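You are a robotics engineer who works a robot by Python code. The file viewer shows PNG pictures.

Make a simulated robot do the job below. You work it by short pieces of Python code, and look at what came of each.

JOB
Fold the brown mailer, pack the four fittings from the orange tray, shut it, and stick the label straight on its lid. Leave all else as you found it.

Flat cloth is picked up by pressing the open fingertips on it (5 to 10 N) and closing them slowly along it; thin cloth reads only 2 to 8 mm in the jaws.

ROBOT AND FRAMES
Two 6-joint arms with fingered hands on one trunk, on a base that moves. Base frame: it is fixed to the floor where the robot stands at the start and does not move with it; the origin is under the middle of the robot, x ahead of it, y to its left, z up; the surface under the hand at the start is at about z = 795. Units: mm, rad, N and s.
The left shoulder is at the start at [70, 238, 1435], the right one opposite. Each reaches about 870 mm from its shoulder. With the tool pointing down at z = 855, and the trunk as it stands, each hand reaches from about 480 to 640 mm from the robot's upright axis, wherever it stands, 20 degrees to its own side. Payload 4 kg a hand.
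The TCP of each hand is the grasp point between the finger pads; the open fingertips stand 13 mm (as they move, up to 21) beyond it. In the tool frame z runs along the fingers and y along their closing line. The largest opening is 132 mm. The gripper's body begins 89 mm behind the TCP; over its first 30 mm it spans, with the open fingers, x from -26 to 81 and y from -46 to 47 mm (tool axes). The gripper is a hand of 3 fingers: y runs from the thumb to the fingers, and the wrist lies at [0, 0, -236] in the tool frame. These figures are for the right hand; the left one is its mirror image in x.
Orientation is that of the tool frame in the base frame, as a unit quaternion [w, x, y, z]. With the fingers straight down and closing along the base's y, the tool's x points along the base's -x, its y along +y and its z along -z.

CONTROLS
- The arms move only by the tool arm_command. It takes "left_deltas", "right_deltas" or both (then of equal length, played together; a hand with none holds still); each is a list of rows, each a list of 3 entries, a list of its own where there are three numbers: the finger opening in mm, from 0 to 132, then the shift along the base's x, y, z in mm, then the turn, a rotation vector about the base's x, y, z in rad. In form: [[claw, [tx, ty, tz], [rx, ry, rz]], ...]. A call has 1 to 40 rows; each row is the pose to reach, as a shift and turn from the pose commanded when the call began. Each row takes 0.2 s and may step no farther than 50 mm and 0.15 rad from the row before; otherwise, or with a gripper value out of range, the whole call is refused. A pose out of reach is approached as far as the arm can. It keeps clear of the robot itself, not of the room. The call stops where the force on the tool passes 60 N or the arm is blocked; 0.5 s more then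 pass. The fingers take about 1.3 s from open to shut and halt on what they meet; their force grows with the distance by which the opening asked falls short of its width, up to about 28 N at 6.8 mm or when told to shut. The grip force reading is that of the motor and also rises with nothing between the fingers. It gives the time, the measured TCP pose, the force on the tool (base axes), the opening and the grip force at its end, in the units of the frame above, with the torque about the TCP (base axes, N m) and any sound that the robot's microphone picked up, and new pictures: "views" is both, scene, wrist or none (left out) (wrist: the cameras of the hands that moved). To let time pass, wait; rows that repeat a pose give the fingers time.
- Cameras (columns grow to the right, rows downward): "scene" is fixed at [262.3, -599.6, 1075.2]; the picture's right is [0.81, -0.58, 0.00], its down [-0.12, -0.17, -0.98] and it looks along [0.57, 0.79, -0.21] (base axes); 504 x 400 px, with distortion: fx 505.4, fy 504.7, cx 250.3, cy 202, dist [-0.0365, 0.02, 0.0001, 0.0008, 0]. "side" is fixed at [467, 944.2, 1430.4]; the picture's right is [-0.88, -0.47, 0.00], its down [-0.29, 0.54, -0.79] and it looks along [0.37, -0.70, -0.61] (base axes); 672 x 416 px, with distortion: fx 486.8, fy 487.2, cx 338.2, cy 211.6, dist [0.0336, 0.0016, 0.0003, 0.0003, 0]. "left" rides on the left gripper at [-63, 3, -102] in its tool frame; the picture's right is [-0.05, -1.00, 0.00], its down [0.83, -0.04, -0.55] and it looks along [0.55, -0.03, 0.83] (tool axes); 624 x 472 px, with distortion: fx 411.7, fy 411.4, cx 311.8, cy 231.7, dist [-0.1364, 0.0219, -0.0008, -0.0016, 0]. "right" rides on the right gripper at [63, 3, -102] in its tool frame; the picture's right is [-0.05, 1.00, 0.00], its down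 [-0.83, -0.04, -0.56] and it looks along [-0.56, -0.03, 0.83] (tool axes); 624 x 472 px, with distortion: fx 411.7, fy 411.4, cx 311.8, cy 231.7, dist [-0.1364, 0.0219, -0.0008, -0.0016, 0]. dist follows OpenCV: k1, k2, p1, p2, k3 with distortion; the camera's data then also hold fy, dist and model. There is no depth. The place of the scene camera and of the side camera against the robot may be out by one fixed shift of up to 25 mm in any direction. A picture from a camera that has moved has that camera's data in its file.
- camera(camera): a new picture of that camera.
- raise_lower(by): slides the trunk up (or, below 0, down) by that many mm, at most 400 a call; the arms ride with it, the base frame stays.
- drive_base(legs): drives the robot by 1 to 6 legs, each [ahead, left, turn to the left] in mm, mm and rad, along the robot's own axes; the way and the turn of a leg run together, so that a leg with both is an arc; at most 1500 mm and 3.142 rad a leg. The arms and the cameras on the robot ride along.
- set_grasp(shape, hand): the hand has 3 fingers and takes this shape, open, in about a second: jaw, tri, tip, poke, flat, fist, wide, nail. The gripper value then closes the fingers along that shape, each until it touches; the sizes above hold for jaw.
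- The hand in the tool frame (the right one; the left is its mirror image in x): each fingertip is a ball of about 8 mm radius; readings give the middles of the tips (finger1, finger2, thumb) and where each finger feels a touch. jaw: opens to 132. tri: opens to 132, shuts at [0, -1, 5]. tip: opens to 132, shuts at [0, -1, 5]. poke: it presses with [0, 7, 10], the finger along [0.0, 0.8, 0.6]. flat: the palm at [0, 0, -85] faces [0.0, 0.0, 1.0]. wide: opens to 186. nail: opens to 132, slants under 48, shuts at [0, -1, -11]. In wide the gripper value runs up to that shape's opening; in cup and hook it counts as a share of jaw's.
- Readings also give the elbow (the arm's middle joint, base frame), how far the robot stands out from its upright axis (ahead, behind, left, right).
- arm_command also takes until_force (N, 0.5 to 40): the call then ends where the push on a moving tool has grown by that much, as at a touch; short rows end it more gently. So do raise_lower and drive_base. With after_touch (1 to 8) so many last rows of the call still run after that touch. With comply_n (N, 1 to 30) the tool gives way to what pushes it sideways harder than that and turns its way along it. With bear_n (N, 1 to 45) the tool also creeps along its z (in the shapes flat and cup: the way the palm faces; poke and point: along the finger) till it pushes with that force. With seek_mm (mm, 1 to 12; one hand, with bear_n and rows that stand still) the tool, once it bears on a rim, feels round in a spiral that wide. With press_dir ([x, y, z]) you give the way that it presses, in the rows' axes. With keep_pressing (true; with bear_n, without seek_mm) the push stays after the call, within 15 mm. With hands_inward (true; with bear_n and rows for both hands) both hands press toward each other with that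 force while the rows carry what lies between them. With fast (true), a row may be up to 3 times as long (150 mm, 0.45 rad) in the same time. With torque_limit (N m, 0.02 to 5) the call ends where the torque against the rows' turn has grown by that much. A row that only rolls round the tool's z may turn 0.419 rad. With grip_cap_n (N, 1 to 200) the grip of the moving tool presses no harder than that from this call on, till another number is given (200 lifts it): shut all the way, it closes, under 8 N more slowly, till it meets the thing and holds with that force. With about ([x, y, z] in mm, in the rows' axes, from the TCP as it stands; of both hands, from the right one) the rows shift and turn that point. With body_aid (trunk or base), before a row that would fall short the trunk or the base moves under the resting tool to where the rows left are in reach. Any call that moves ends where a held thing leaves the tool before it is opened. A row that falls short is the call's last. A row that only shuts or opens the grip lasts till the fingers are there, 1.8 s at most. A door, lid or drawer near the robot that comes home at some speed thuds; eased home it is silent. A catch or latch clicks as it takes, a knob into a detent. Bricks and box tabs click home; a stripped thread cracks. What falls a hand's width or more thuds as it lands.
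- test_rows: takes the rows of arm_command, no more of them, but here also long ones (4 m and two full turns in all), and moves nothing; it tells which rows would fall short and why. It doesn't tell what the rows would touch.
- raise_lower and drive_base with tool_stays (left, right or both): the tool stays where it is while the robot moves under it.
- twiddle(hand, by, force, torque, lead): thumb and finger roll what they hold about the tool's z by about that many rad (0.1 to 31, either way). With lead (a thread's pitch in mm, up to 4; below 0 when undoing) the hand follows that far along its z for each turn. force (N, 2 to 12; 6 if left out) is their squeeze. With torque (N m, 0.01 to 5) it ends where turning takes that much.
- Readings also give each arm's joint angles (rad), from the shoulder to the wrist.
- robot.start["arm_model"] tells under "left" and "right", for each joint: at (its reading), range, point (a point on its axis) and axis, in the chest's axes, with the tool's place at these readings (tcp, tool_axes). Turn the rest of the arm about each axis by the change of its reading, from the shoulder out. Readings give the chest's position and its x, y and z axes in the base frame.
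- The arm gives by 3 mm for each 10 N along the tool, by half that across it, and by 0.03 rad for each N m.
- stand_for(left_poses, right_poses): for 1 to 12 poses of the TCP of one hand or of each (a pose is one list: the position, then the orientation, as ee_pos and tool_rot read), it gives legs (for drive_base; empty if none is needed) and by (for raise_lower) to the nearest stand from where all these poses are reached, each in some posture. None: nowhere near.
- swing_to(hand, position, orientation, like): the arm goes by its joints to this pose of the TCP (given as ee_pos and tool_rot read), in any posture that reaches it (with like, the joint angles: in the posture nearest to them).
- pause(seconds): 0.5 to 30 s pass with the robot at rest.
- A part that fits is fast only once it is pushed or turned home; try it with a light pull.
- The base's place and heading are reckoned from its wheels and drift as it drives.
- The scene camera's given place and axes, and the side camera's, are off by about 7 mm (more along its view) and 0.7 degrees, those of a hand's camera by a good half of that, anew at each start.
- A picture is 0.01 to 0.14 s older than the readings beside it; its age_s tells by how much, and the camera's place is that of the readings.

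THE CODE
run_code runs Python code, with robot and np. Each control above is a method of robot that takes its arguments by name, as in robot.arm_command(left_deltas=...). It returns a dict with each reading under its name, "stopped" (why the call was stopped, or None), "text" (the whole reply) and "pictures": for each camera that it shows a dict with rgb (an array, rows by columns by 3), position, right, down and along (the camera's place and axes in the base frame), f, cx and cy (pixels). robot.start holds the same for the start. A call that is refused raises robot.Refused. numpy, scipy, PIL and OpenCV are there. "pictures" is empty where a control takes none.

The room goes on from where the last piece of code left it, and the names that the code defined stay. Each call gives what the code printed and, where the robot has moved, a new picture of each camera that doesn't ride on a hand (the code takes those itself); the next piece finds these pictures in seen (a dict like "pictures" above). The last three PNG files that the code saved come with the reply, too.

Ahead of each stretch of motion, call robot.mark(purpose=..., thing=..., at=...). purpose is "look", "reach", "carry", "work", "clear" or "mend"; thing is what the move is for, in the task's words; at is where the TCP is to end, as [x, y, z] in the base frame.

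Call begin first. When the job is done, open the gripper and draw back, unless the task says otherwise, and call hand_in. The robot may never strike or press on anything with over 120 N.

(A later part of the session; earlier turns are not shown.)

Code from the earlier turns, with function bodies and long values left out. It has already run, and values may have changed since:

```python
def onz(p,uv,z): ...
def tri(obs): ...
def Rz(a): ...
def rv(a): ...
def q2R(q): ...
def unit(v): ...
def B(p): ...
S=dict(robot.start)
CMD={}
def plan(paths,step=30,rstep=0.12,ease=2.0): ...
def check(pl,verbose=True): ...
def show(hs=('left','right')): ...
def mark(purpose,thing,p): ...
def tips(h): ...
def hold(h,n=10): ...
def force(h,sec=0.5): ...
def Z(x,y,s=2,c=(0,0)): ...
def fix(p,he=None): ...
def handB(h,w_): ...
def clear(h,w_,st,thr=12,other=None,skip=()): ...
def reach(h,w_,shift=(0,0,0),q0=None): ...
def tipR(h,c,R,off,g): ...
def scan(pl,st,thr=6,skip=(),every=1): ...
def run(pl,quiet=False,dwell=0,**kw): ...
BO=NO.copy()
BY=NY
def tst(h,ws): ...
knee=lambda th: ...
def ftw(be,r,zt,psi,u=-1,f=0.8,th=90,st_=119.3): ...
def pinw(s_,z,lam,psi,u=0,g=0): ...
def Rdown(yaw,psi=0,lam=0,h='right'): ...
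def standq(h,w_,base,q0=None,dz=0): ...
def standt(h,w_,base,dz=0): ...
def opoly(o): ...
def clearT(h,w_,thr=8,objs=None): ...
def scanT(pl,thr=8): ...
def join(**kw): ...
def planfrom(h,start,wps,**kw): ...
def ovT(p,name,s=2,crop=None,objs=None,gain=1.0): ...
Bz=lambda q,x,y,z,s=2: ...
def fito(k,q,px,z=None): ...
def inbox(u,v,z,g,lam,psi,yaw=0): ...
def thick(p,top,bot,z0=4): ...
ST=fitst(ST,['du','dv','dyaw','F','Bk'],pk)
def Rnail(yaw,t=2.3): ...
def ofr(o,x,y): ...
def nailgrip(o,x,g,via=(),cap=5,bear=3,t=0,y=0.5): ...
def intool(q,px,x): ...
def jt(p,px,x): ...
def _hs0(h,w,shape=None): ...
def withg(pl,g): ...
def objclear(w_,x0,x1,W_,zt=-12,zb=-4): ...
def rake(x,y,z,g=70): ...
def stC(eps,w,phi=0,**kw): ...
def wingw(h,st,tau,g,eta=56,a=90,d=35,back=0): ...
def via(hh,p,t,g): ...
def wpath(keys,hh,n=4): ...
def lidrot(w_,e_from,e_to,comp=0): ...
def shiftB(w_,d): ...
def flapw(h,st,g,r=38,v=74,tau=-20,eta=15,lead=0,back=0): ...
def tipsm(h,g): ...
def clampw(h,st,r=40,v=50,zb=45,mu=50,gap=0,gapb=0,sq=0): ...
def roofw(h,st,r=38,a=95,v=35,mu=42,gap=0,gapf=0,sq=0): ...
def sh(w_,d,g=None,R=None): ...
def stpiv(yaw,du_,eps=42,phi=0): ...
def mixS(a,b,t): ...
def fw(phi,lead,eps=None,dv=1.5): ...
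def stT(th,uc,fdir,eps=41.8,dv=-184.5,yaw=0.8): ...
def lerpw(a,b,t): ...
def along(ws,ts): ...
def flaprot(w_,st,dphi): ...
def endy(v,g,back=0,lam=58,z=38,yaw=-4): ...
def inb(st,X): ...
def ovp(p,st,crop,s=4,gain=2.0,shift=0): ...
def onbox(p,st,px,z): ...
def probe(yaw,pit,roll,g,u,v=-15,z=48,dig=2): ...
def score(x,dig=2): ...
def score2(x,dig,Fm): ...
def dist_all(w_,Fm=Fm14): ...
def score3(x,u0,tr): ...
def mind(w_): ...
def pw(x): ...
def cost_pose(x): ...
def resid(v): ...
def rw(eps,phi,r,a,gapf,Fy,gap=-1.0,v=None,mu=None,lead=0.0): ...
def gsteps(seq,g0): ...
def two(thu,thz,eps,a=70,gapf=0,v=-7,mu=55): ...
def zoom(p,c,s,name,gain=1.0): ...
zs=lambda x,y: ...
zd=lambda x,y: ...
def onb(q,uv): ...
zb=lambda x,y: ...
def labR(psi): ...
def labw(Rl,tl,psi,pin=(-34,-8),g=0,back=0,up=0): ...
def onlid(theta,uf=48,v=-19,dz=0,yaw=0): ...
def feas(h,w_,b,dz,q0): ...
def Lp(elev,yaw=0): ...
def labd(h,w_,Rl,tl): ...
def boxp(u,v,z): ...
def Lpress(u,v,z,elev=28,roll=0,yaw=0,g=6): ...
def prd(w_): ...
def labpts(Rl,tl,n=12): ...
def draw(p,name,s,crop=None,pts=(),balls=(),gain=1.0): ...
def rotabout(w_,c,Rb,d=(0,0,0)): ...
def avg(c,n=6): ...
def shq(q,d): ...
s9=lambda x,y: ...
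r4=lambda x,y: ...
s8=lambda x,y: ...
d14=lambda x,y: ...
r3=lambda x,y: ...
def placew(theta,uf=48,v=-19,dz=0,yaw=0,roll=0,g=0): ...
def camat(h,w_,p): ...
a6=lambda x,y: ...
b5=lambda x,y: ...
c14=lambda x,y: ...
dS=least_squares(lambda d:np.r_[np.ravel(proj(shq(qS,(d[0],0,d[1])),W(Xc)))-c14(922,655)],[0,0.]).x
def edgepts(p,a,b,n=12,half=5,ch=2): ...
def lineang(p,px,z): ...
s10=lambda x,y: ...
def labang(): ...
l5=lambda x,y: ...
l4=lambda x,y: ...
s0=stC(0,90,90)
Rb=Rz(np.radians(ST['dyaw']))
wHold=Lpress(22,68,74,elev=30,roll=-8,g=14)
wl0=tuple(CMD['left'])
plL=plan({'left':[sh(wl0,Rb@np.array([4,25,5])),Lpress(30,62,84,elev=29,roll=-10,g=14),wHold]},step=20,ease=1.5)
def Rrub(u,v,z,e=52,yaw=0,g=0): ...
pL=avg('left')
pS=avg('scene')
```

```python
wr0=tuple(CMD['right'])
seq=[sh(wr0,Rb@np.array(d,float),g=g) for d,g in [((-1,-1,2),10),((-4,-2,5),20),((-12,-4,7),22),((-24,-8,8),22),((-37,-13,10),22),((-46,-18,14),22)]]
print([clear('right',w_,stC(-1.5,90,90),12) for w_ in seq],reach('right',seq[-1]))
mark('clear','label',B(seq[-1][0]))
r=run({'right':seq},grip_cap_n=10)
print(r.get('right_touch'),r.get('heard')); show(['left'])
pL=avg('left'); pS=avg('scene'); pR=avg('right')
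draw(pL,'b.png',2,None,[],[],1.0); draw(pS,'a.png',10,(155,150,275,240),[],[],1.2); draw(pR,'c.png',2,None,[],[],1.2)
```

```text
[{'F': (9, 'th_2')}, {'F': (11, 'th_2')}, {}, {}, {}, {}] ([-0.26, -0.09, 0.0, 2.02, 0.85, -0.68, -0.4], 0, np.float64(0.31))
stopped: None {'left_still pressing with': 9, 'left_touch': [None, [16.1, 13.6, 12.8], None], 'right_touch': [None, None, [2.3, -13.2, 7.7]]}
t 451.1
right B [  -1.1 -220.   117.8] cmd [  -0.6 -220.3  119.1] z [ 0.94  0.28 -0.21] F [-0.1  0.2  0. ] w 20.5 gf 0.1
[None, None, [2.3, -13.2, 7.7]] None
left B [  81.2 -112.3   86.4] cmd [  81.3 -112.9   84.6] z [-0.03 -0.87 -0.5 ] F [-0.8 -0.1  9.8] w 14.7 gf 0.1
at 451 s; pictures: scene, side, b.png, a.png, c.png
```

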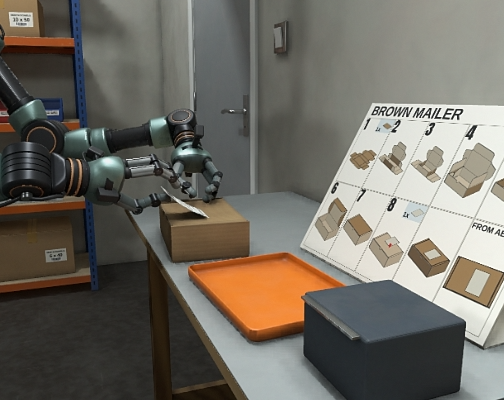

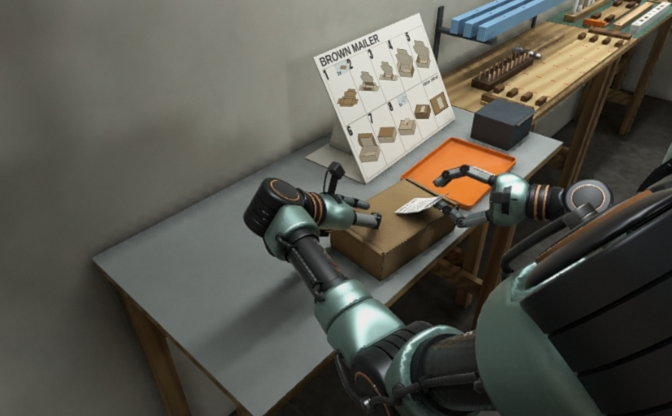

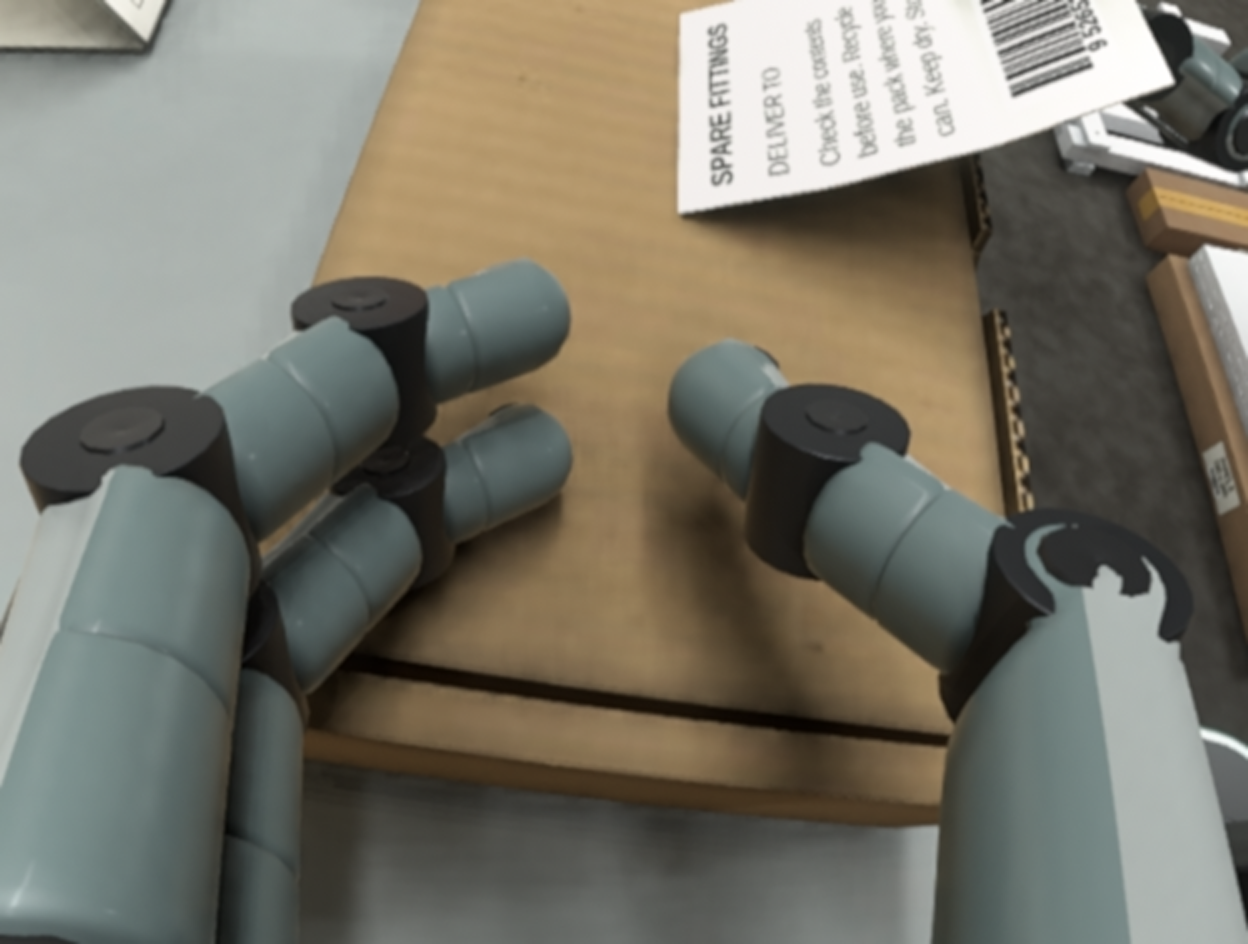

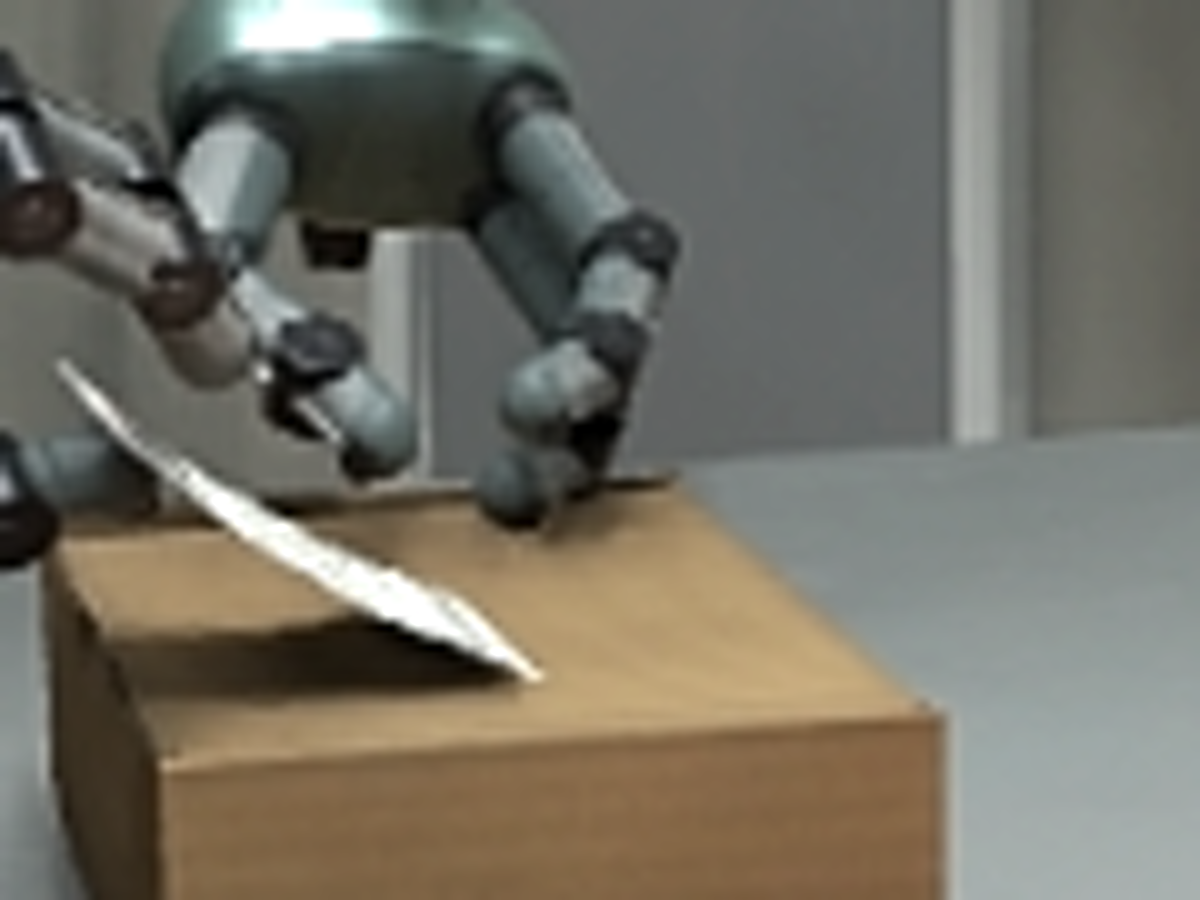

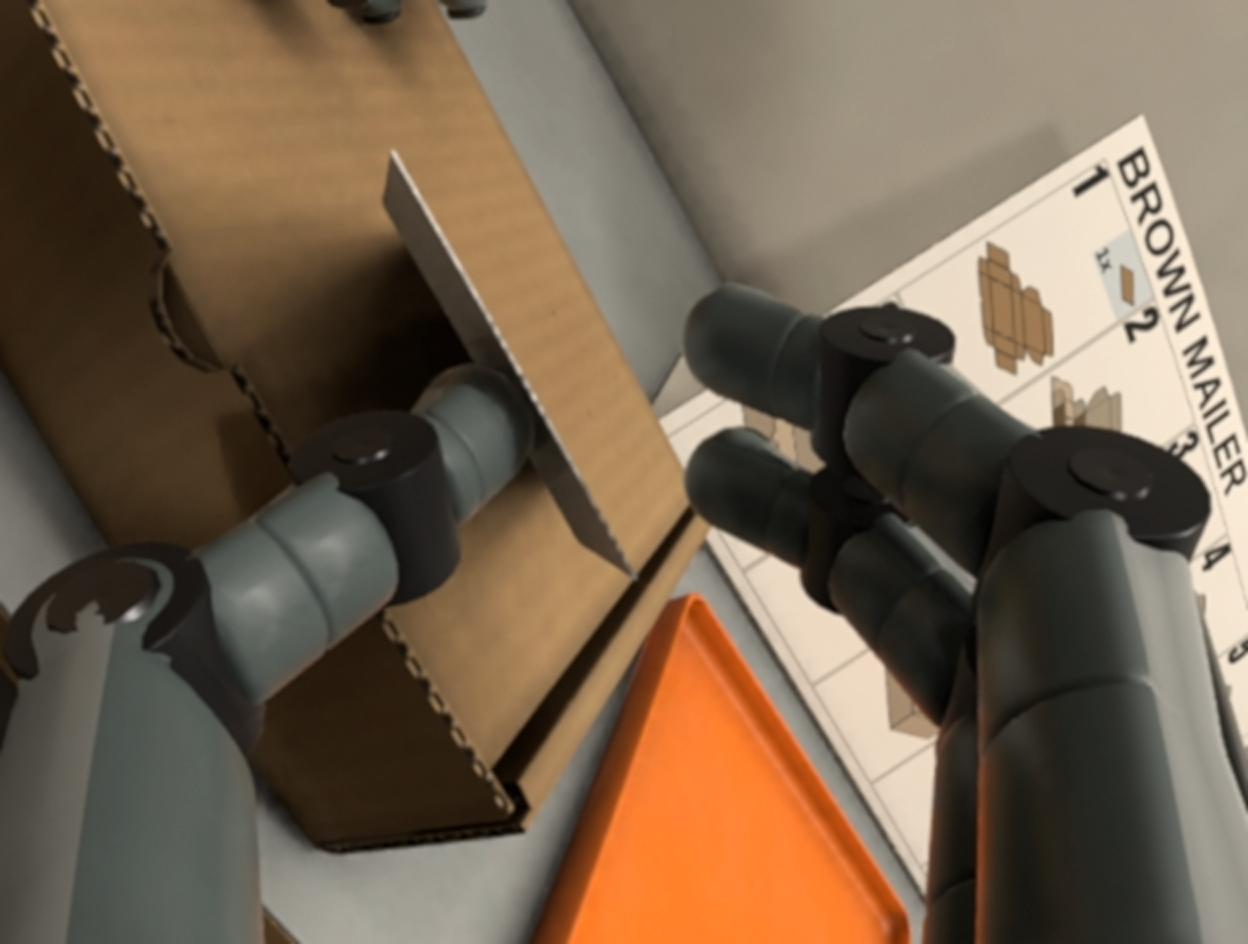

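```python
qL=fix(pL); qR=fix(pR); qS2=shq(fix(pS),(dS[0],0,dS[1]))
print('hinge',lineang(pL,edgepts(pL,Z(416,10),Z(316,272),16,3),64.5))
print('far edge',lineang(pL,edgepts(pL,Z(682,22),Z(679,205),16,3),64.0))
bx=lambda X: inb(s0,X)+[0,0,1.5]
for nm_,px in (('FL',Z(679,213)),('FR',Z(682,14))): print(nm_,bx(B(onz(qL,px,BO[2]+64))))
for k,o in dict(NL=[(qL,Z(1175,84)),(qR,Z(393,150))],NL2=[(qL,Z(1175,84)),(qS2,s10(58,360))]).items():
    X,e=tri(o); print(k,bx(B(X)),np.round(e,1))
Rt=q2R(S['right_tool_rot']); print('touch',bx(B(np.array(S['right_ee_pos'])+Rt@np.array(S['right_touch'][2]))),'thumb',bx(tips('right')[2]))
print((Rb.T@Rz(BY).T@Rt).round(2))
```

```text
hinge (array([65.6,  0.1]), np.float64(-0.03), np.float64(0.04))
far edge (array([  3.5, -24.5]), np.float64(3.26), np.float64(0.05))
FL [ 1.3  6.2 64. ]
FR [  4.8 -60.1  64. ]
NL [-74.7   1.2 115.2] [0.1 0.1]
NL2 [-71.4   4.5 116.5] [1. 1.]
touch [-65.4 -35.9 106.3] thumb [-70.6 -36.1  99.7]
[[-0.18  0.34  0.92]
 [ 0.84 -0.43  0.33]
 [ 0.51  0.84 -0.21]]
at 451 s; pictures: none, as the robot has not moved
```

```python
ST.update(du=ST['du']-0.6); s0=stC(0,90,90)
R_now=Rz(BY).T@CMD['right'][1]; zz=R_now[:,2]; hax=unit(np.cross([0,0,1.],zz))
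def thw(u,v,z,dp,g,yaw=0):
    R=Rz(np.radians(yaw))@rv(hax*np.radians(dp))@R_now
    return tipR('right',boxp(u,v,z),R,tipsm('right',g)[2],g)
print(bx(B(CMD['right'][0]+CMD['right'][1]@tipsm('right',22)[2])))
for dp,g in [(10,22),(16,22),(22,22),(10,50),(16,50),(16,70)]:
    w_=thw(-35,-28,76,dp,g,-2); X,r_,nm_=handB('right',w_)
    print(dp,g,clear('right',w_,stC(-1.7,90,90),14,None,('th_0tip',)),reach('right',w_),tst('right',[w_])[:60],[ (bx(X[i])[[0,2]]+[0,r_[i]]).round().tolist() for i,n in enumerate(nm_) if n.startswith('th')][:6])
```

```text
[-69.9 -36.4 100.8]
10 22 {'F': (4, 'th_1'), 'lid': (6, 'th_0'), 'flap': (8, 'th_1')} ([-0.12, -0.2, 0.0, 1.93, 0.51, -0.81, -0.22], 0, np.float64(0.2)) right hand would fall short: row 1 (row 1: the arm would mee [[-35.0, 85.0], [-41.0, 85.0], [-47.0, 86.0], [-52.0, 87.0], [-58.0, 89.0], [-66.0, 87.0]]
16 22 {'F': (7, 'th_1'), 'lid': (7, 'th_0'), 'flap': (11, 'th_1')} ([-0.07, -0.23, 0.0, 1.95, 0.37, -0.95, -0.13], 0, np.float64(0.17)) right hand would fall short: row 1 (row 1: the arm would mee [[-35.0, 85.0], [-41.0, 86.0], [-46.0, 87.0], [-52.0, 89.0], [-58.0, 92.0], [-66.0, 91.0]]
22 22 {'F': (10, 'th_1'), 'lid': (7, 'th_0'), 'flap': (13, 'th_1')} ([-0.02, -0.26, 0.0, 1.95, 0.25, -1.09, -0.07], 0, np.float64(0.14)) right hand would fall short: row 1 (row 1: the arm would mee [[-35.0, 85.0], [-41.0, 86.0], [-46.0, 88.0], [-52.0, 91.0], [-57.0, 94.0], [-65.0, 94.0]]
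10 50 {'F': (6, 'th_1'), 'lid': (6, 'th_0'), 'flap': (9, 'th_1')} ([-0.09, -0.18, 0.0, 1.93, 0.5, -0.84, -0.18], 0, np.float64(0.22)) right hand would fall short: row 1 (row 1: the arm would mee [[-35.0, 85.0], [-41.0, 85.0], [-46.0, 87.0], [-52.0, 88.0], [-58.0, 90.0], [-65.0, 89.0]]
16 50 {'F': (9, 'th_1'), 'lid': (7, 'th_0'), 'flap': (12, 'th_1')} ([-0.04, -0.21, 0.0, 1.95, 0.36, -0.98, -0.1], 0, np.float64(0.19)) right hand would fall short: row 1 (row 1: the arm would mee [[-35.0, 85.0], [-41.0, 86.0], [-46.0, 88.0], [-52.0, 90.0], [-57.0, 92.0], [-65.0, 92.0]]
16 70 {'F': (10, 'th_1'), 'lid': (7, 'th_0'), 'flap': (12, 'th_1')} ([-0.01, -0.2, 0.0, 1.95, 0.36, -1.0, -0.07], 0, np.float64(0.2)) right hand would fall short: row 1 (row 1: the arm would mee [[-35.0, 85.0], [-40.0, 86.0], [-46.0, 88.0], [-52.0, 90.0], [-57.0, 93.0], [-64.0, 94.0]]
at 451 s; pictures: scene, side
```

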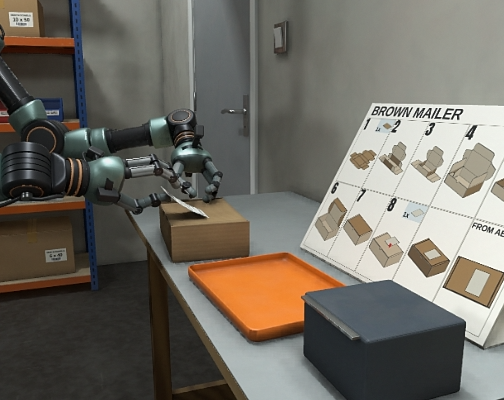

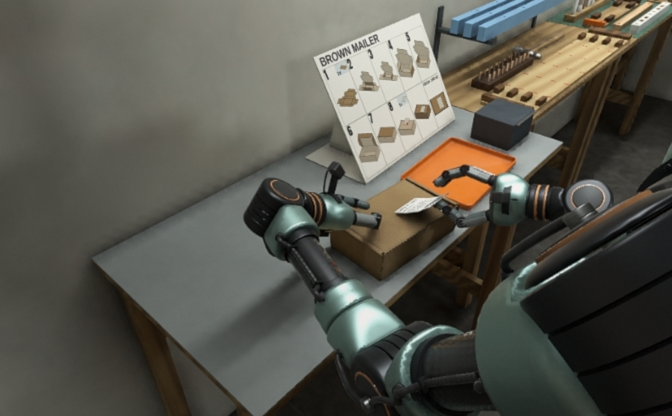

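```python
for dp,g,yw in [(10,50,0),(10,50,1),(10,50,2),(8,60,0),(8,60,1)]:
    w_=thw(-35,-28,76,dp,g,yw); print(dp,g,yw,clear('right',w_,stC(-1.7,90,90),14,None,('th_0tip',)),reach('right',w_),tst('right',[w_])[:60])
```

```text
10 50 0 {'F': (6, 'th_1'), 'lid': (6, 'th_0'), 'flap': (9, 'th_1')} ([-0.08, -0.15, 0.0, 1.92, 0.54, -0.86, -0.2], 0, np.float64(0.25)) ok
10 50 1 {'F': (6, 'th_1'), 'lid': (6, 'th_0'), 'flap': (9, 'th_1')} ([-0.07, -0.14, 0.0, 1.92, 0.57, -0.87, -0.21], 0, np.float64(0.26)) ok
10 50 2 {'F': (6, 'th_1'), 'lid': (6, 'th_0'), 'flap': (10, 'th_1')} ([-0.06, -0.13, 0.0, 1.91, 0.59, -0.88, -0.22], 0, np.float64(0.27)) ok
8 60 0 {'F': (5, 'th_1'), 'lid': (6, 'th_0'), 'flap': (9, 'th_1')} ([-0.08, -0.14, 0.0, 1.92, 0.59, -0.82, -0.22], 0, np.float64(0.26)) ok
8 60 1 {'F': (5, 'th_1'), 'lid': (6, 'th_0'), 'flap': (9, 'th_1')} ([-0.07, -0.12, 0.0, 1.91, 0.62, -0.83, -0.23], 0, np.float64(0.28)) ok
at 451 s; pictures: scene, side
```

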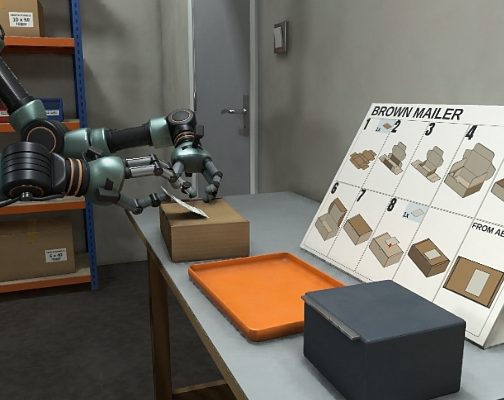

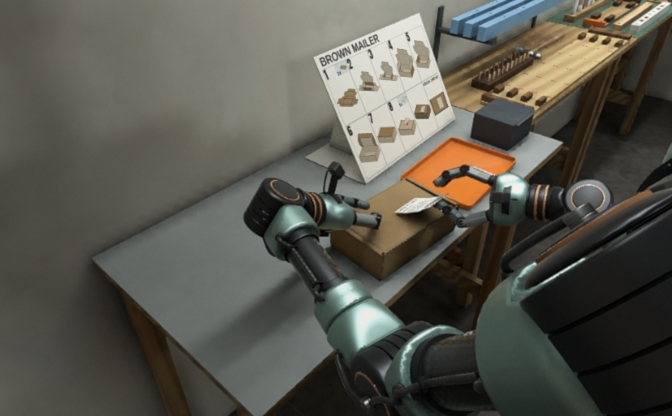

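```python
a_=np.array([-69.9,-36.4,100.8]); b_=np.array([-37,-28,76.8])
ks=np.array([0.05,0.16,0.31,0.48,0.65,0.8,0.92,1.0])
seq=[thw(*(a_+(b_-a_)*np.array([k,k,k**1.15])),10*k,22+3.5*(i+1),0) for i,k in enumerate(ks)]
scan({'right':seq},stC(-1.7,90,90),10)
mark('mend','label',B(seq[-1][0]))
r=run({'right':seq},dwell=1)
print(r.get('right_touch'),bx(tips('right')[2]))
pL=avg('left'); pS=avg('scene'); pR=avg('right')
draw(pL,'b.png',2,None,[boxp(47,14,64.7),boxp(47,-52,64.7)],[],1.0); draw(pS,'a.png',10,(155,150,275,240),[],[],1.2); draw(pR,'c.png',2,None,[],[],1.2)
```

```text
right clear: {'F': (7, 'th_1', 7), 'lid': (6, 'th_0tip', 7), 'flap': (10, 'th_1', 7)}
stopped: None {'left_still pressing with': 9, 'left_touch': [None, [15.9, 14.1, 14.6], None], 'right_touch': [None, None, [-5.4, -40.9, 14.0]]}
t 453.4
right B [  40.8 -219.   106.6] cmd [  41.5 -217.9  104.8] z [ 0.89  0.27 -0.38] F [-2.1 -1.8  0.6] w 51.7 gf 0.1
[None, None, [-5.4, -40.9, 14.0]] [-38.4 -27.5  74.8]
at 453 s; pictures: scene, side, b.png, a.png, c.png
```

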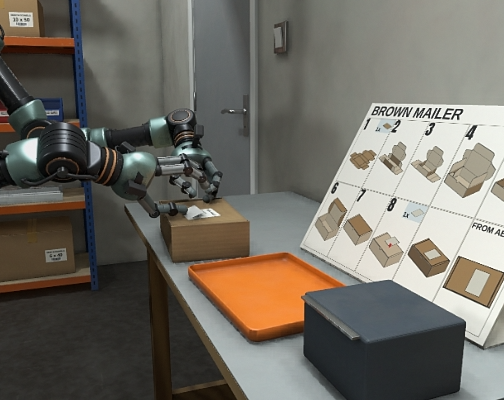

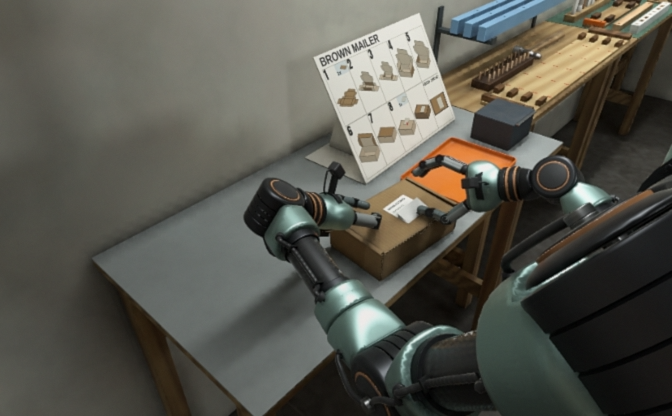

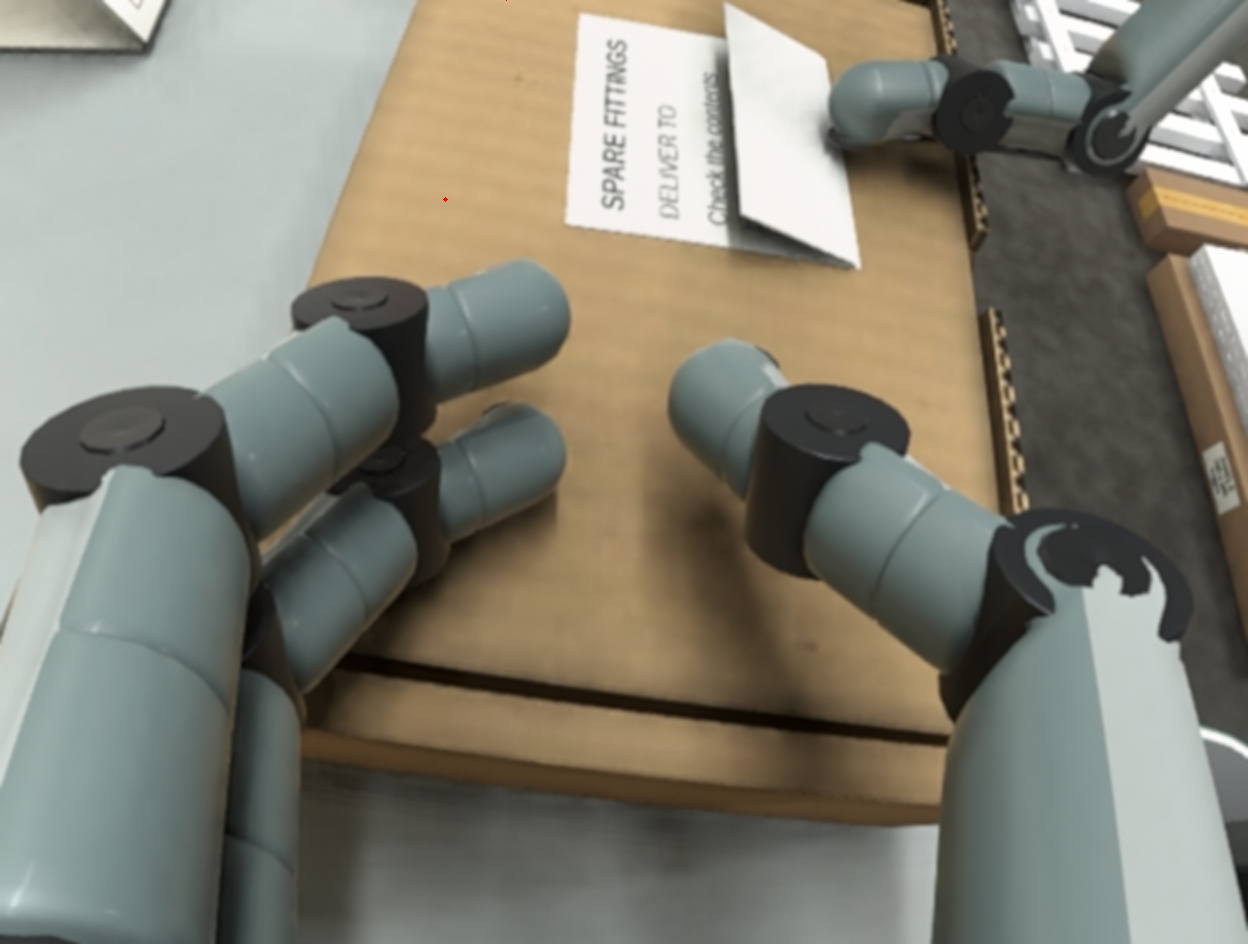

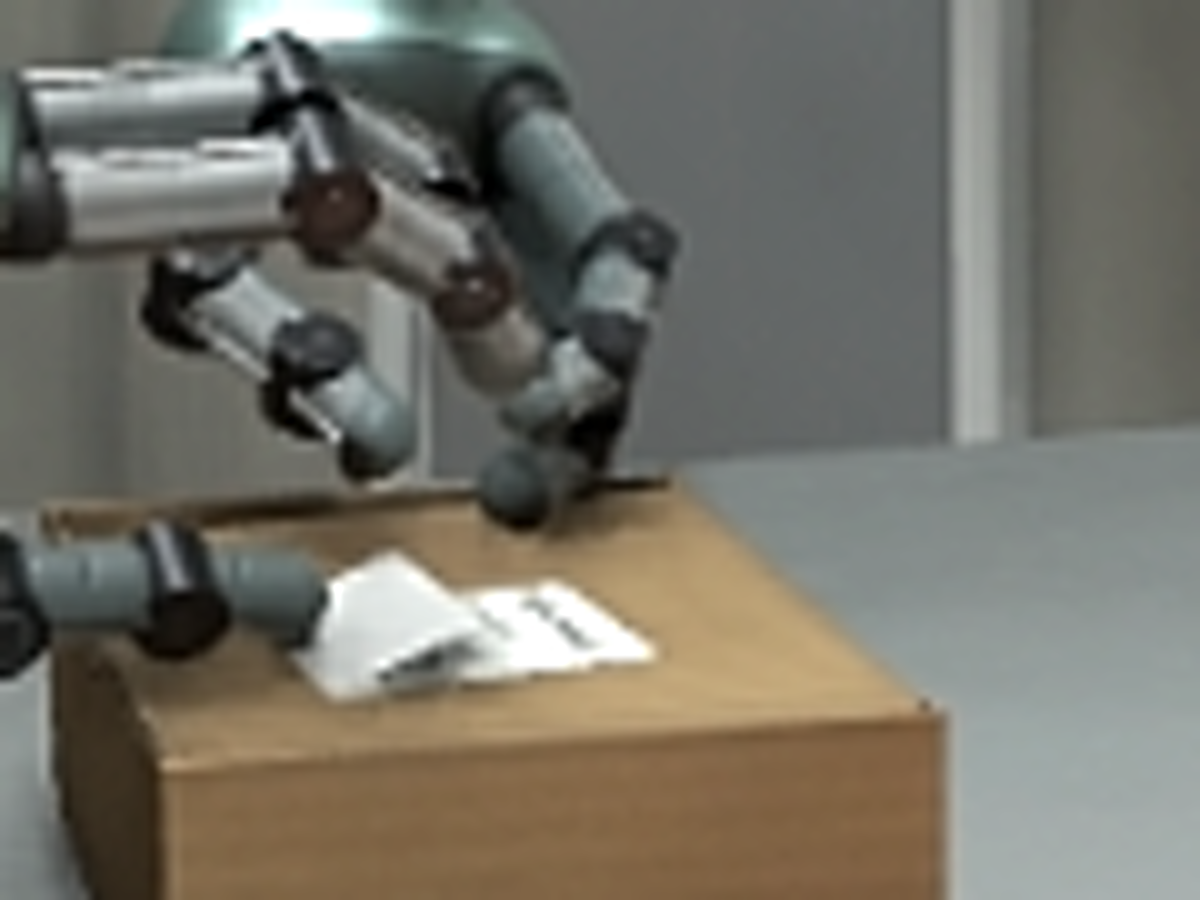

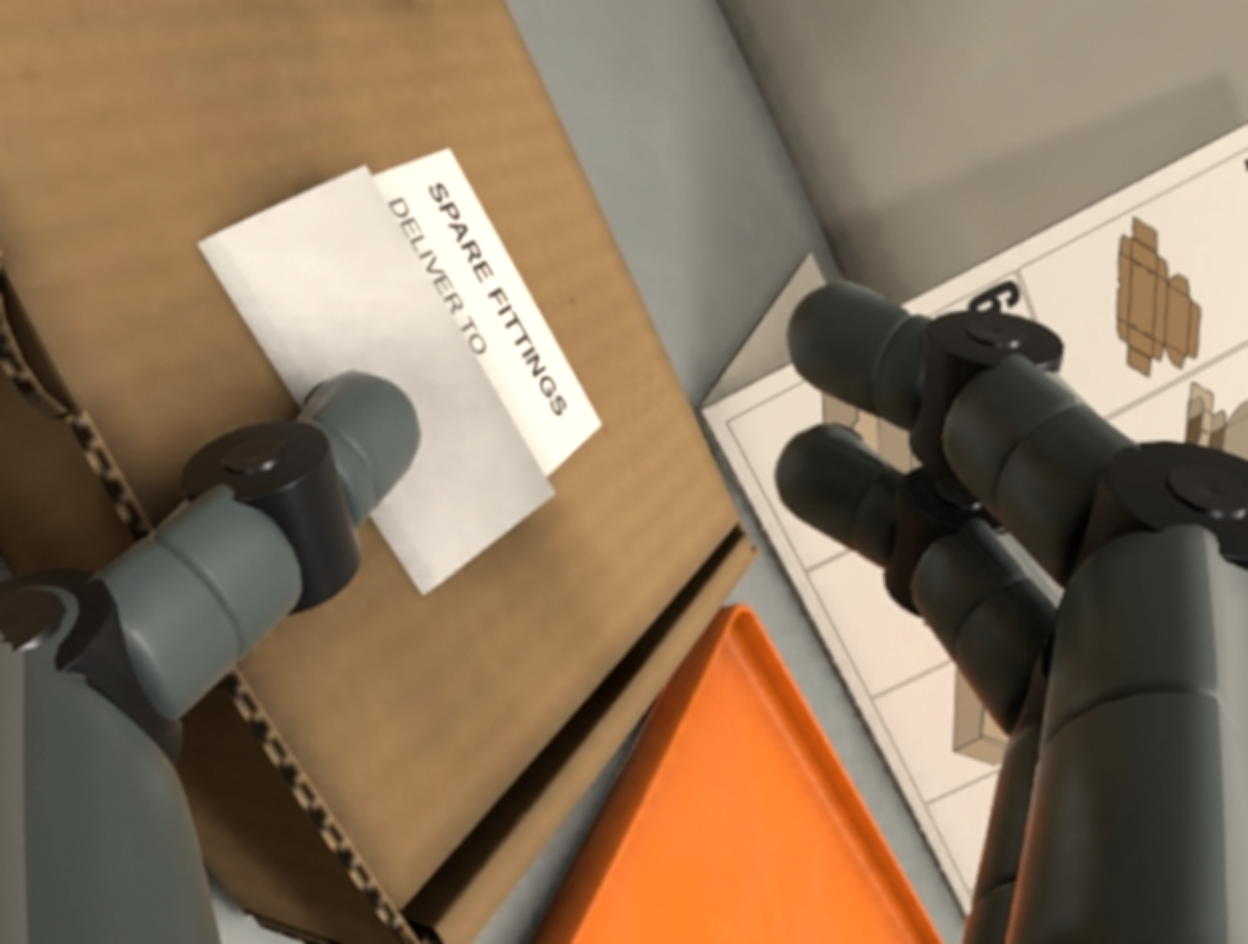

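```python
force('right',1.0); print('left',(Rz(BY).T@S['left_mean force']).round(2)); print(bx(tips('right')[2]),S['right_fingertips'])
pL=avg('left'); pS=avg('scene'); pR=avg('right')
qL=fix(pL); qR=fix(pR)
h_=lineang(pL,edgepts(pL,Z(413,10),Z(313,272),16,3),64.5); print('hinge',h_)
print('far edge',lineang(pL,edgepts(pL,Z(580,22),Z(566,216),16,3),64.3))
print('left edge',lineang(pL,edgepts(pL,Z(575,226),Z(720,246),12,3),63.8))
for nm_,px,z in (('FL',Z(566,224),64.3),('FR',Z(581,14),64.3),('foldL',Z(860,269),63)): print(nm_,bx(B(onz(qL,px,BO[2]+z))))
for k,o in dict(NL=[(qL,Z(741,215)),(qR,Z(367,166))],NR=[(qL,Z(724,2)),(qR,Z(554,492))],foldL=[(qL,Z(860,269)),(qR,Z(198,244))],FL=[(qL,Z(566,224)),(qR,Z(450,149))],FR=[(qL,Z(581,14)),(qR,Z(602,425))]).items():
    X,e=tri(o); print(k,bx(B(X)),np.round(e,1))
draw(pL,'b.png',5,(270,0,510,150),[],[],1.0); draw(pR,'c.png',4,(70,50,330,320),[],[],1.1); draw(pS,'a.png',16,(165,195,240,235),[],[],1.0)
```

```text
right mean F [-1.29 -0.34 -0.2 ] touch None
left [-1.13  0.36  9.68]
[-34.2 -28.   77. ] [[12.1, 32.6, 5.1], [-12.5, 33.6, 4.7], [-0.5, -33.8, 4.7]]
hinge (array([67.3, -0.5]), np.float64(0.07), np.float64(0.04))
far edge (array([ 27. , -16.5]), np.float64(5.29), np.float64(0.05))
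left edge (array([ 7.5, 12.9]), np.float64(3.47), np.float64(0.03))
FL [23.6 14.3 64.3]
FR [ 29.3 -52.3  64.3]
foldL [-36.9  10.   63. ]
NL [-9.2 12.7 72.9] [0.9 0.9]
NR [ -3.6 -53.   73.2] [1.3 1.3]
foldL [-38.1  10.   61.9] [1.1 1.1]
FL [23.  15.6 64.6] [1. 1.]
FR [ 28.7 -50.4  64.6] [1. 1.]
at 454 s; pictures: scene, side, b.png, c.png, a.png
```

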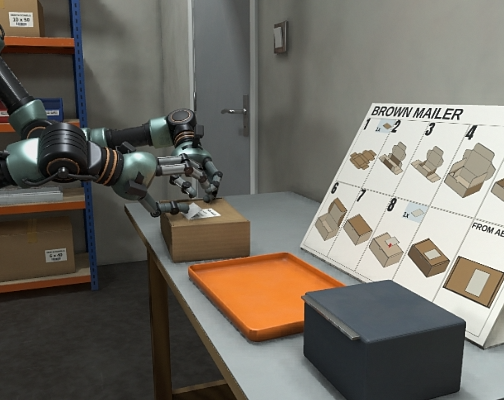

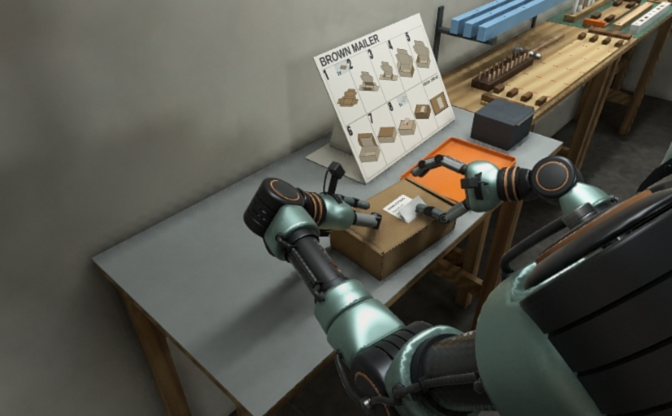

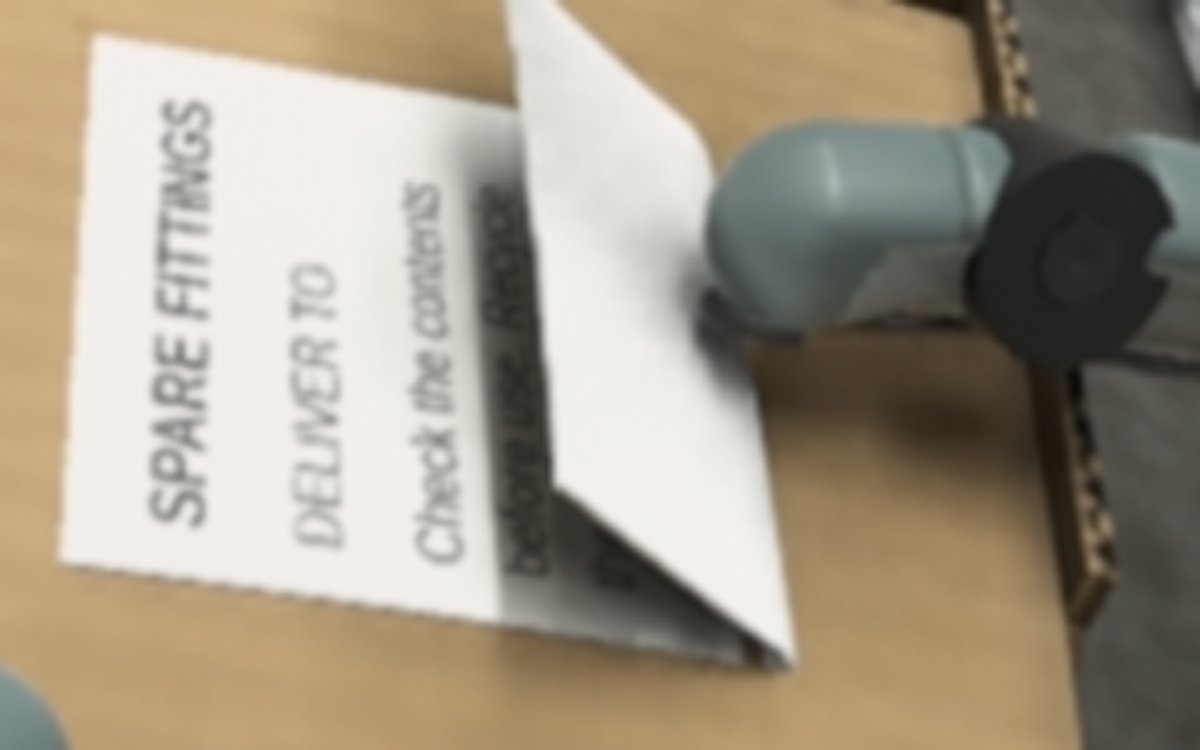

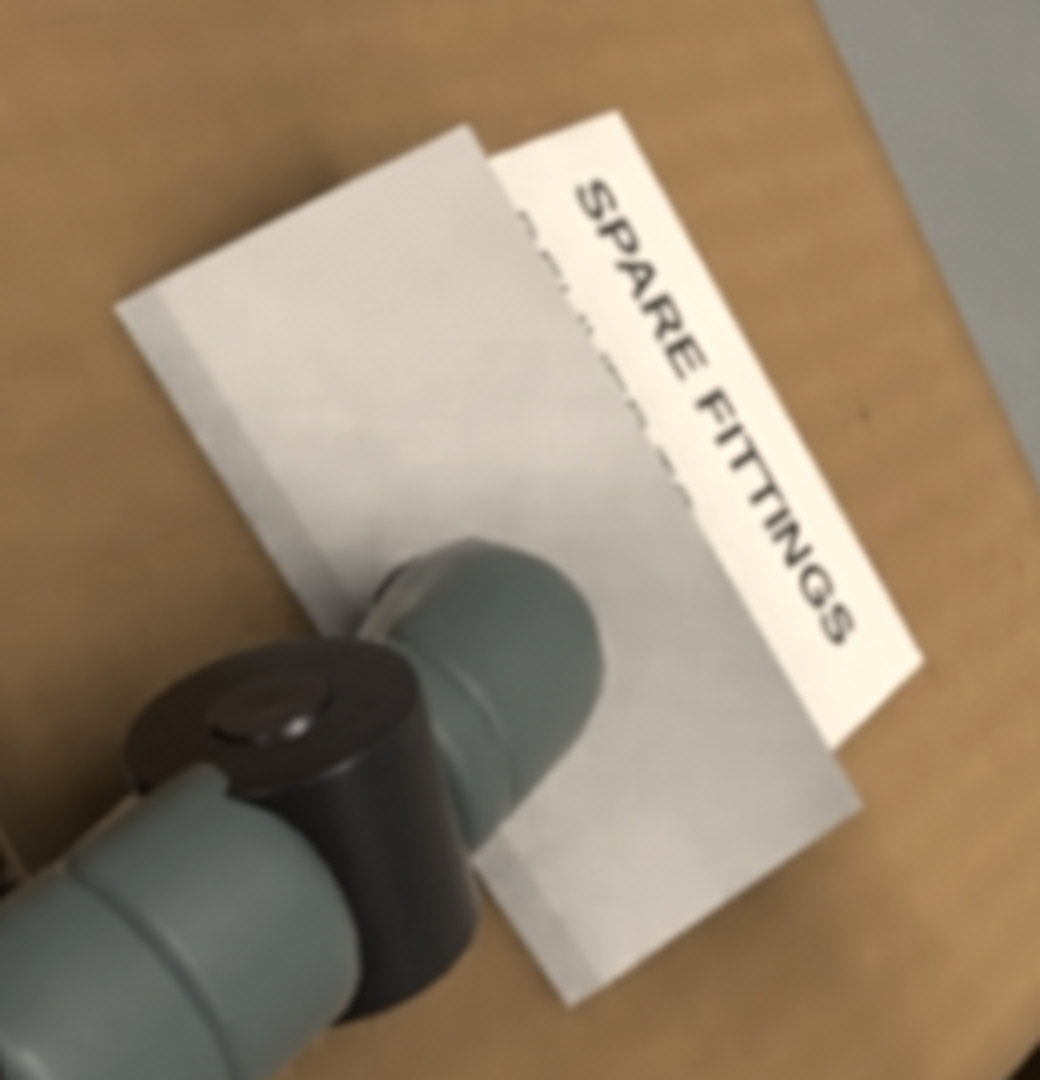

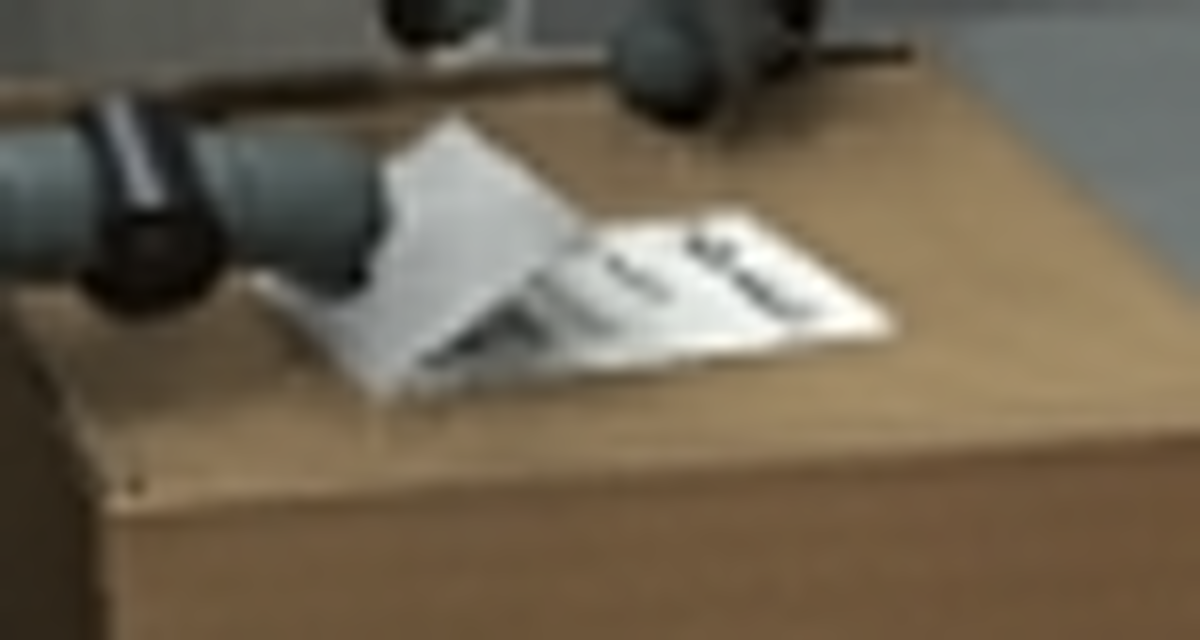

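```python
ST.update(du=ST['du']+0.9); s0=stC(0,90,90)
c_=bx(tips('right')[2]); print(c_)
wr0=tuple(CMD['right']); wr0=(np.array(S['right_ee_pos'],float),q2R(S['right_tool_rot']),50); CMD['right']=list(wr0)
seq=[sh(wr0,Rb@np.array(d,float),g=50) for d in [(-1.5,0,1),(-5,0.3,2.2),(-10,0.6,3),(-15,1,3.3),(-18,1,3.3)]]
print(clear('right',seq[-1],stC(-1.7,90,90),14),reach('right',seq[-1]))
mark('mend','label',B(seq[-1][0]))
r=run({'right':seq},dwell=1)
print(r.get('right_touch'),bx(tips('right')[2]))
pL=avg('left'); pS=avg('scene'); pR=avg('right')
draw(pL,'b.png',4,(260,0,560,170),[],[],1.0); draw(pR,'c.png',2,None,[],[],1.1); draw(pS,'a.png',14,(155,180,245,235),[],[],1.0)
```

```text
[-35.1 -28.1  77. ]
{'F': (10, 'th_0'), 'lid': (10, 'th_0tip'), 'flap': (14, 'th_0tip')} ([-0.13, -0.16, 0.0, 1.99, 0.55, -0.87, -0.2], 0, np.float64(0.24))
stopped: None {'left_still pressing with': 9, 'left_touch': [None, [16.7, 13.7, 13.9], None]}
t 455.9
right B [  23.9 -216.3  110.4] cmd [  25.7 -216.1  109.1] z [ 0.89  0.27 -0.38] F [-0.   0.1 -0.7] w 49.7 gf 0.0
None [-54.9 -27.4  81.6]
at 456 s; pictures: scene, side, b.png, c.png, a.png
```

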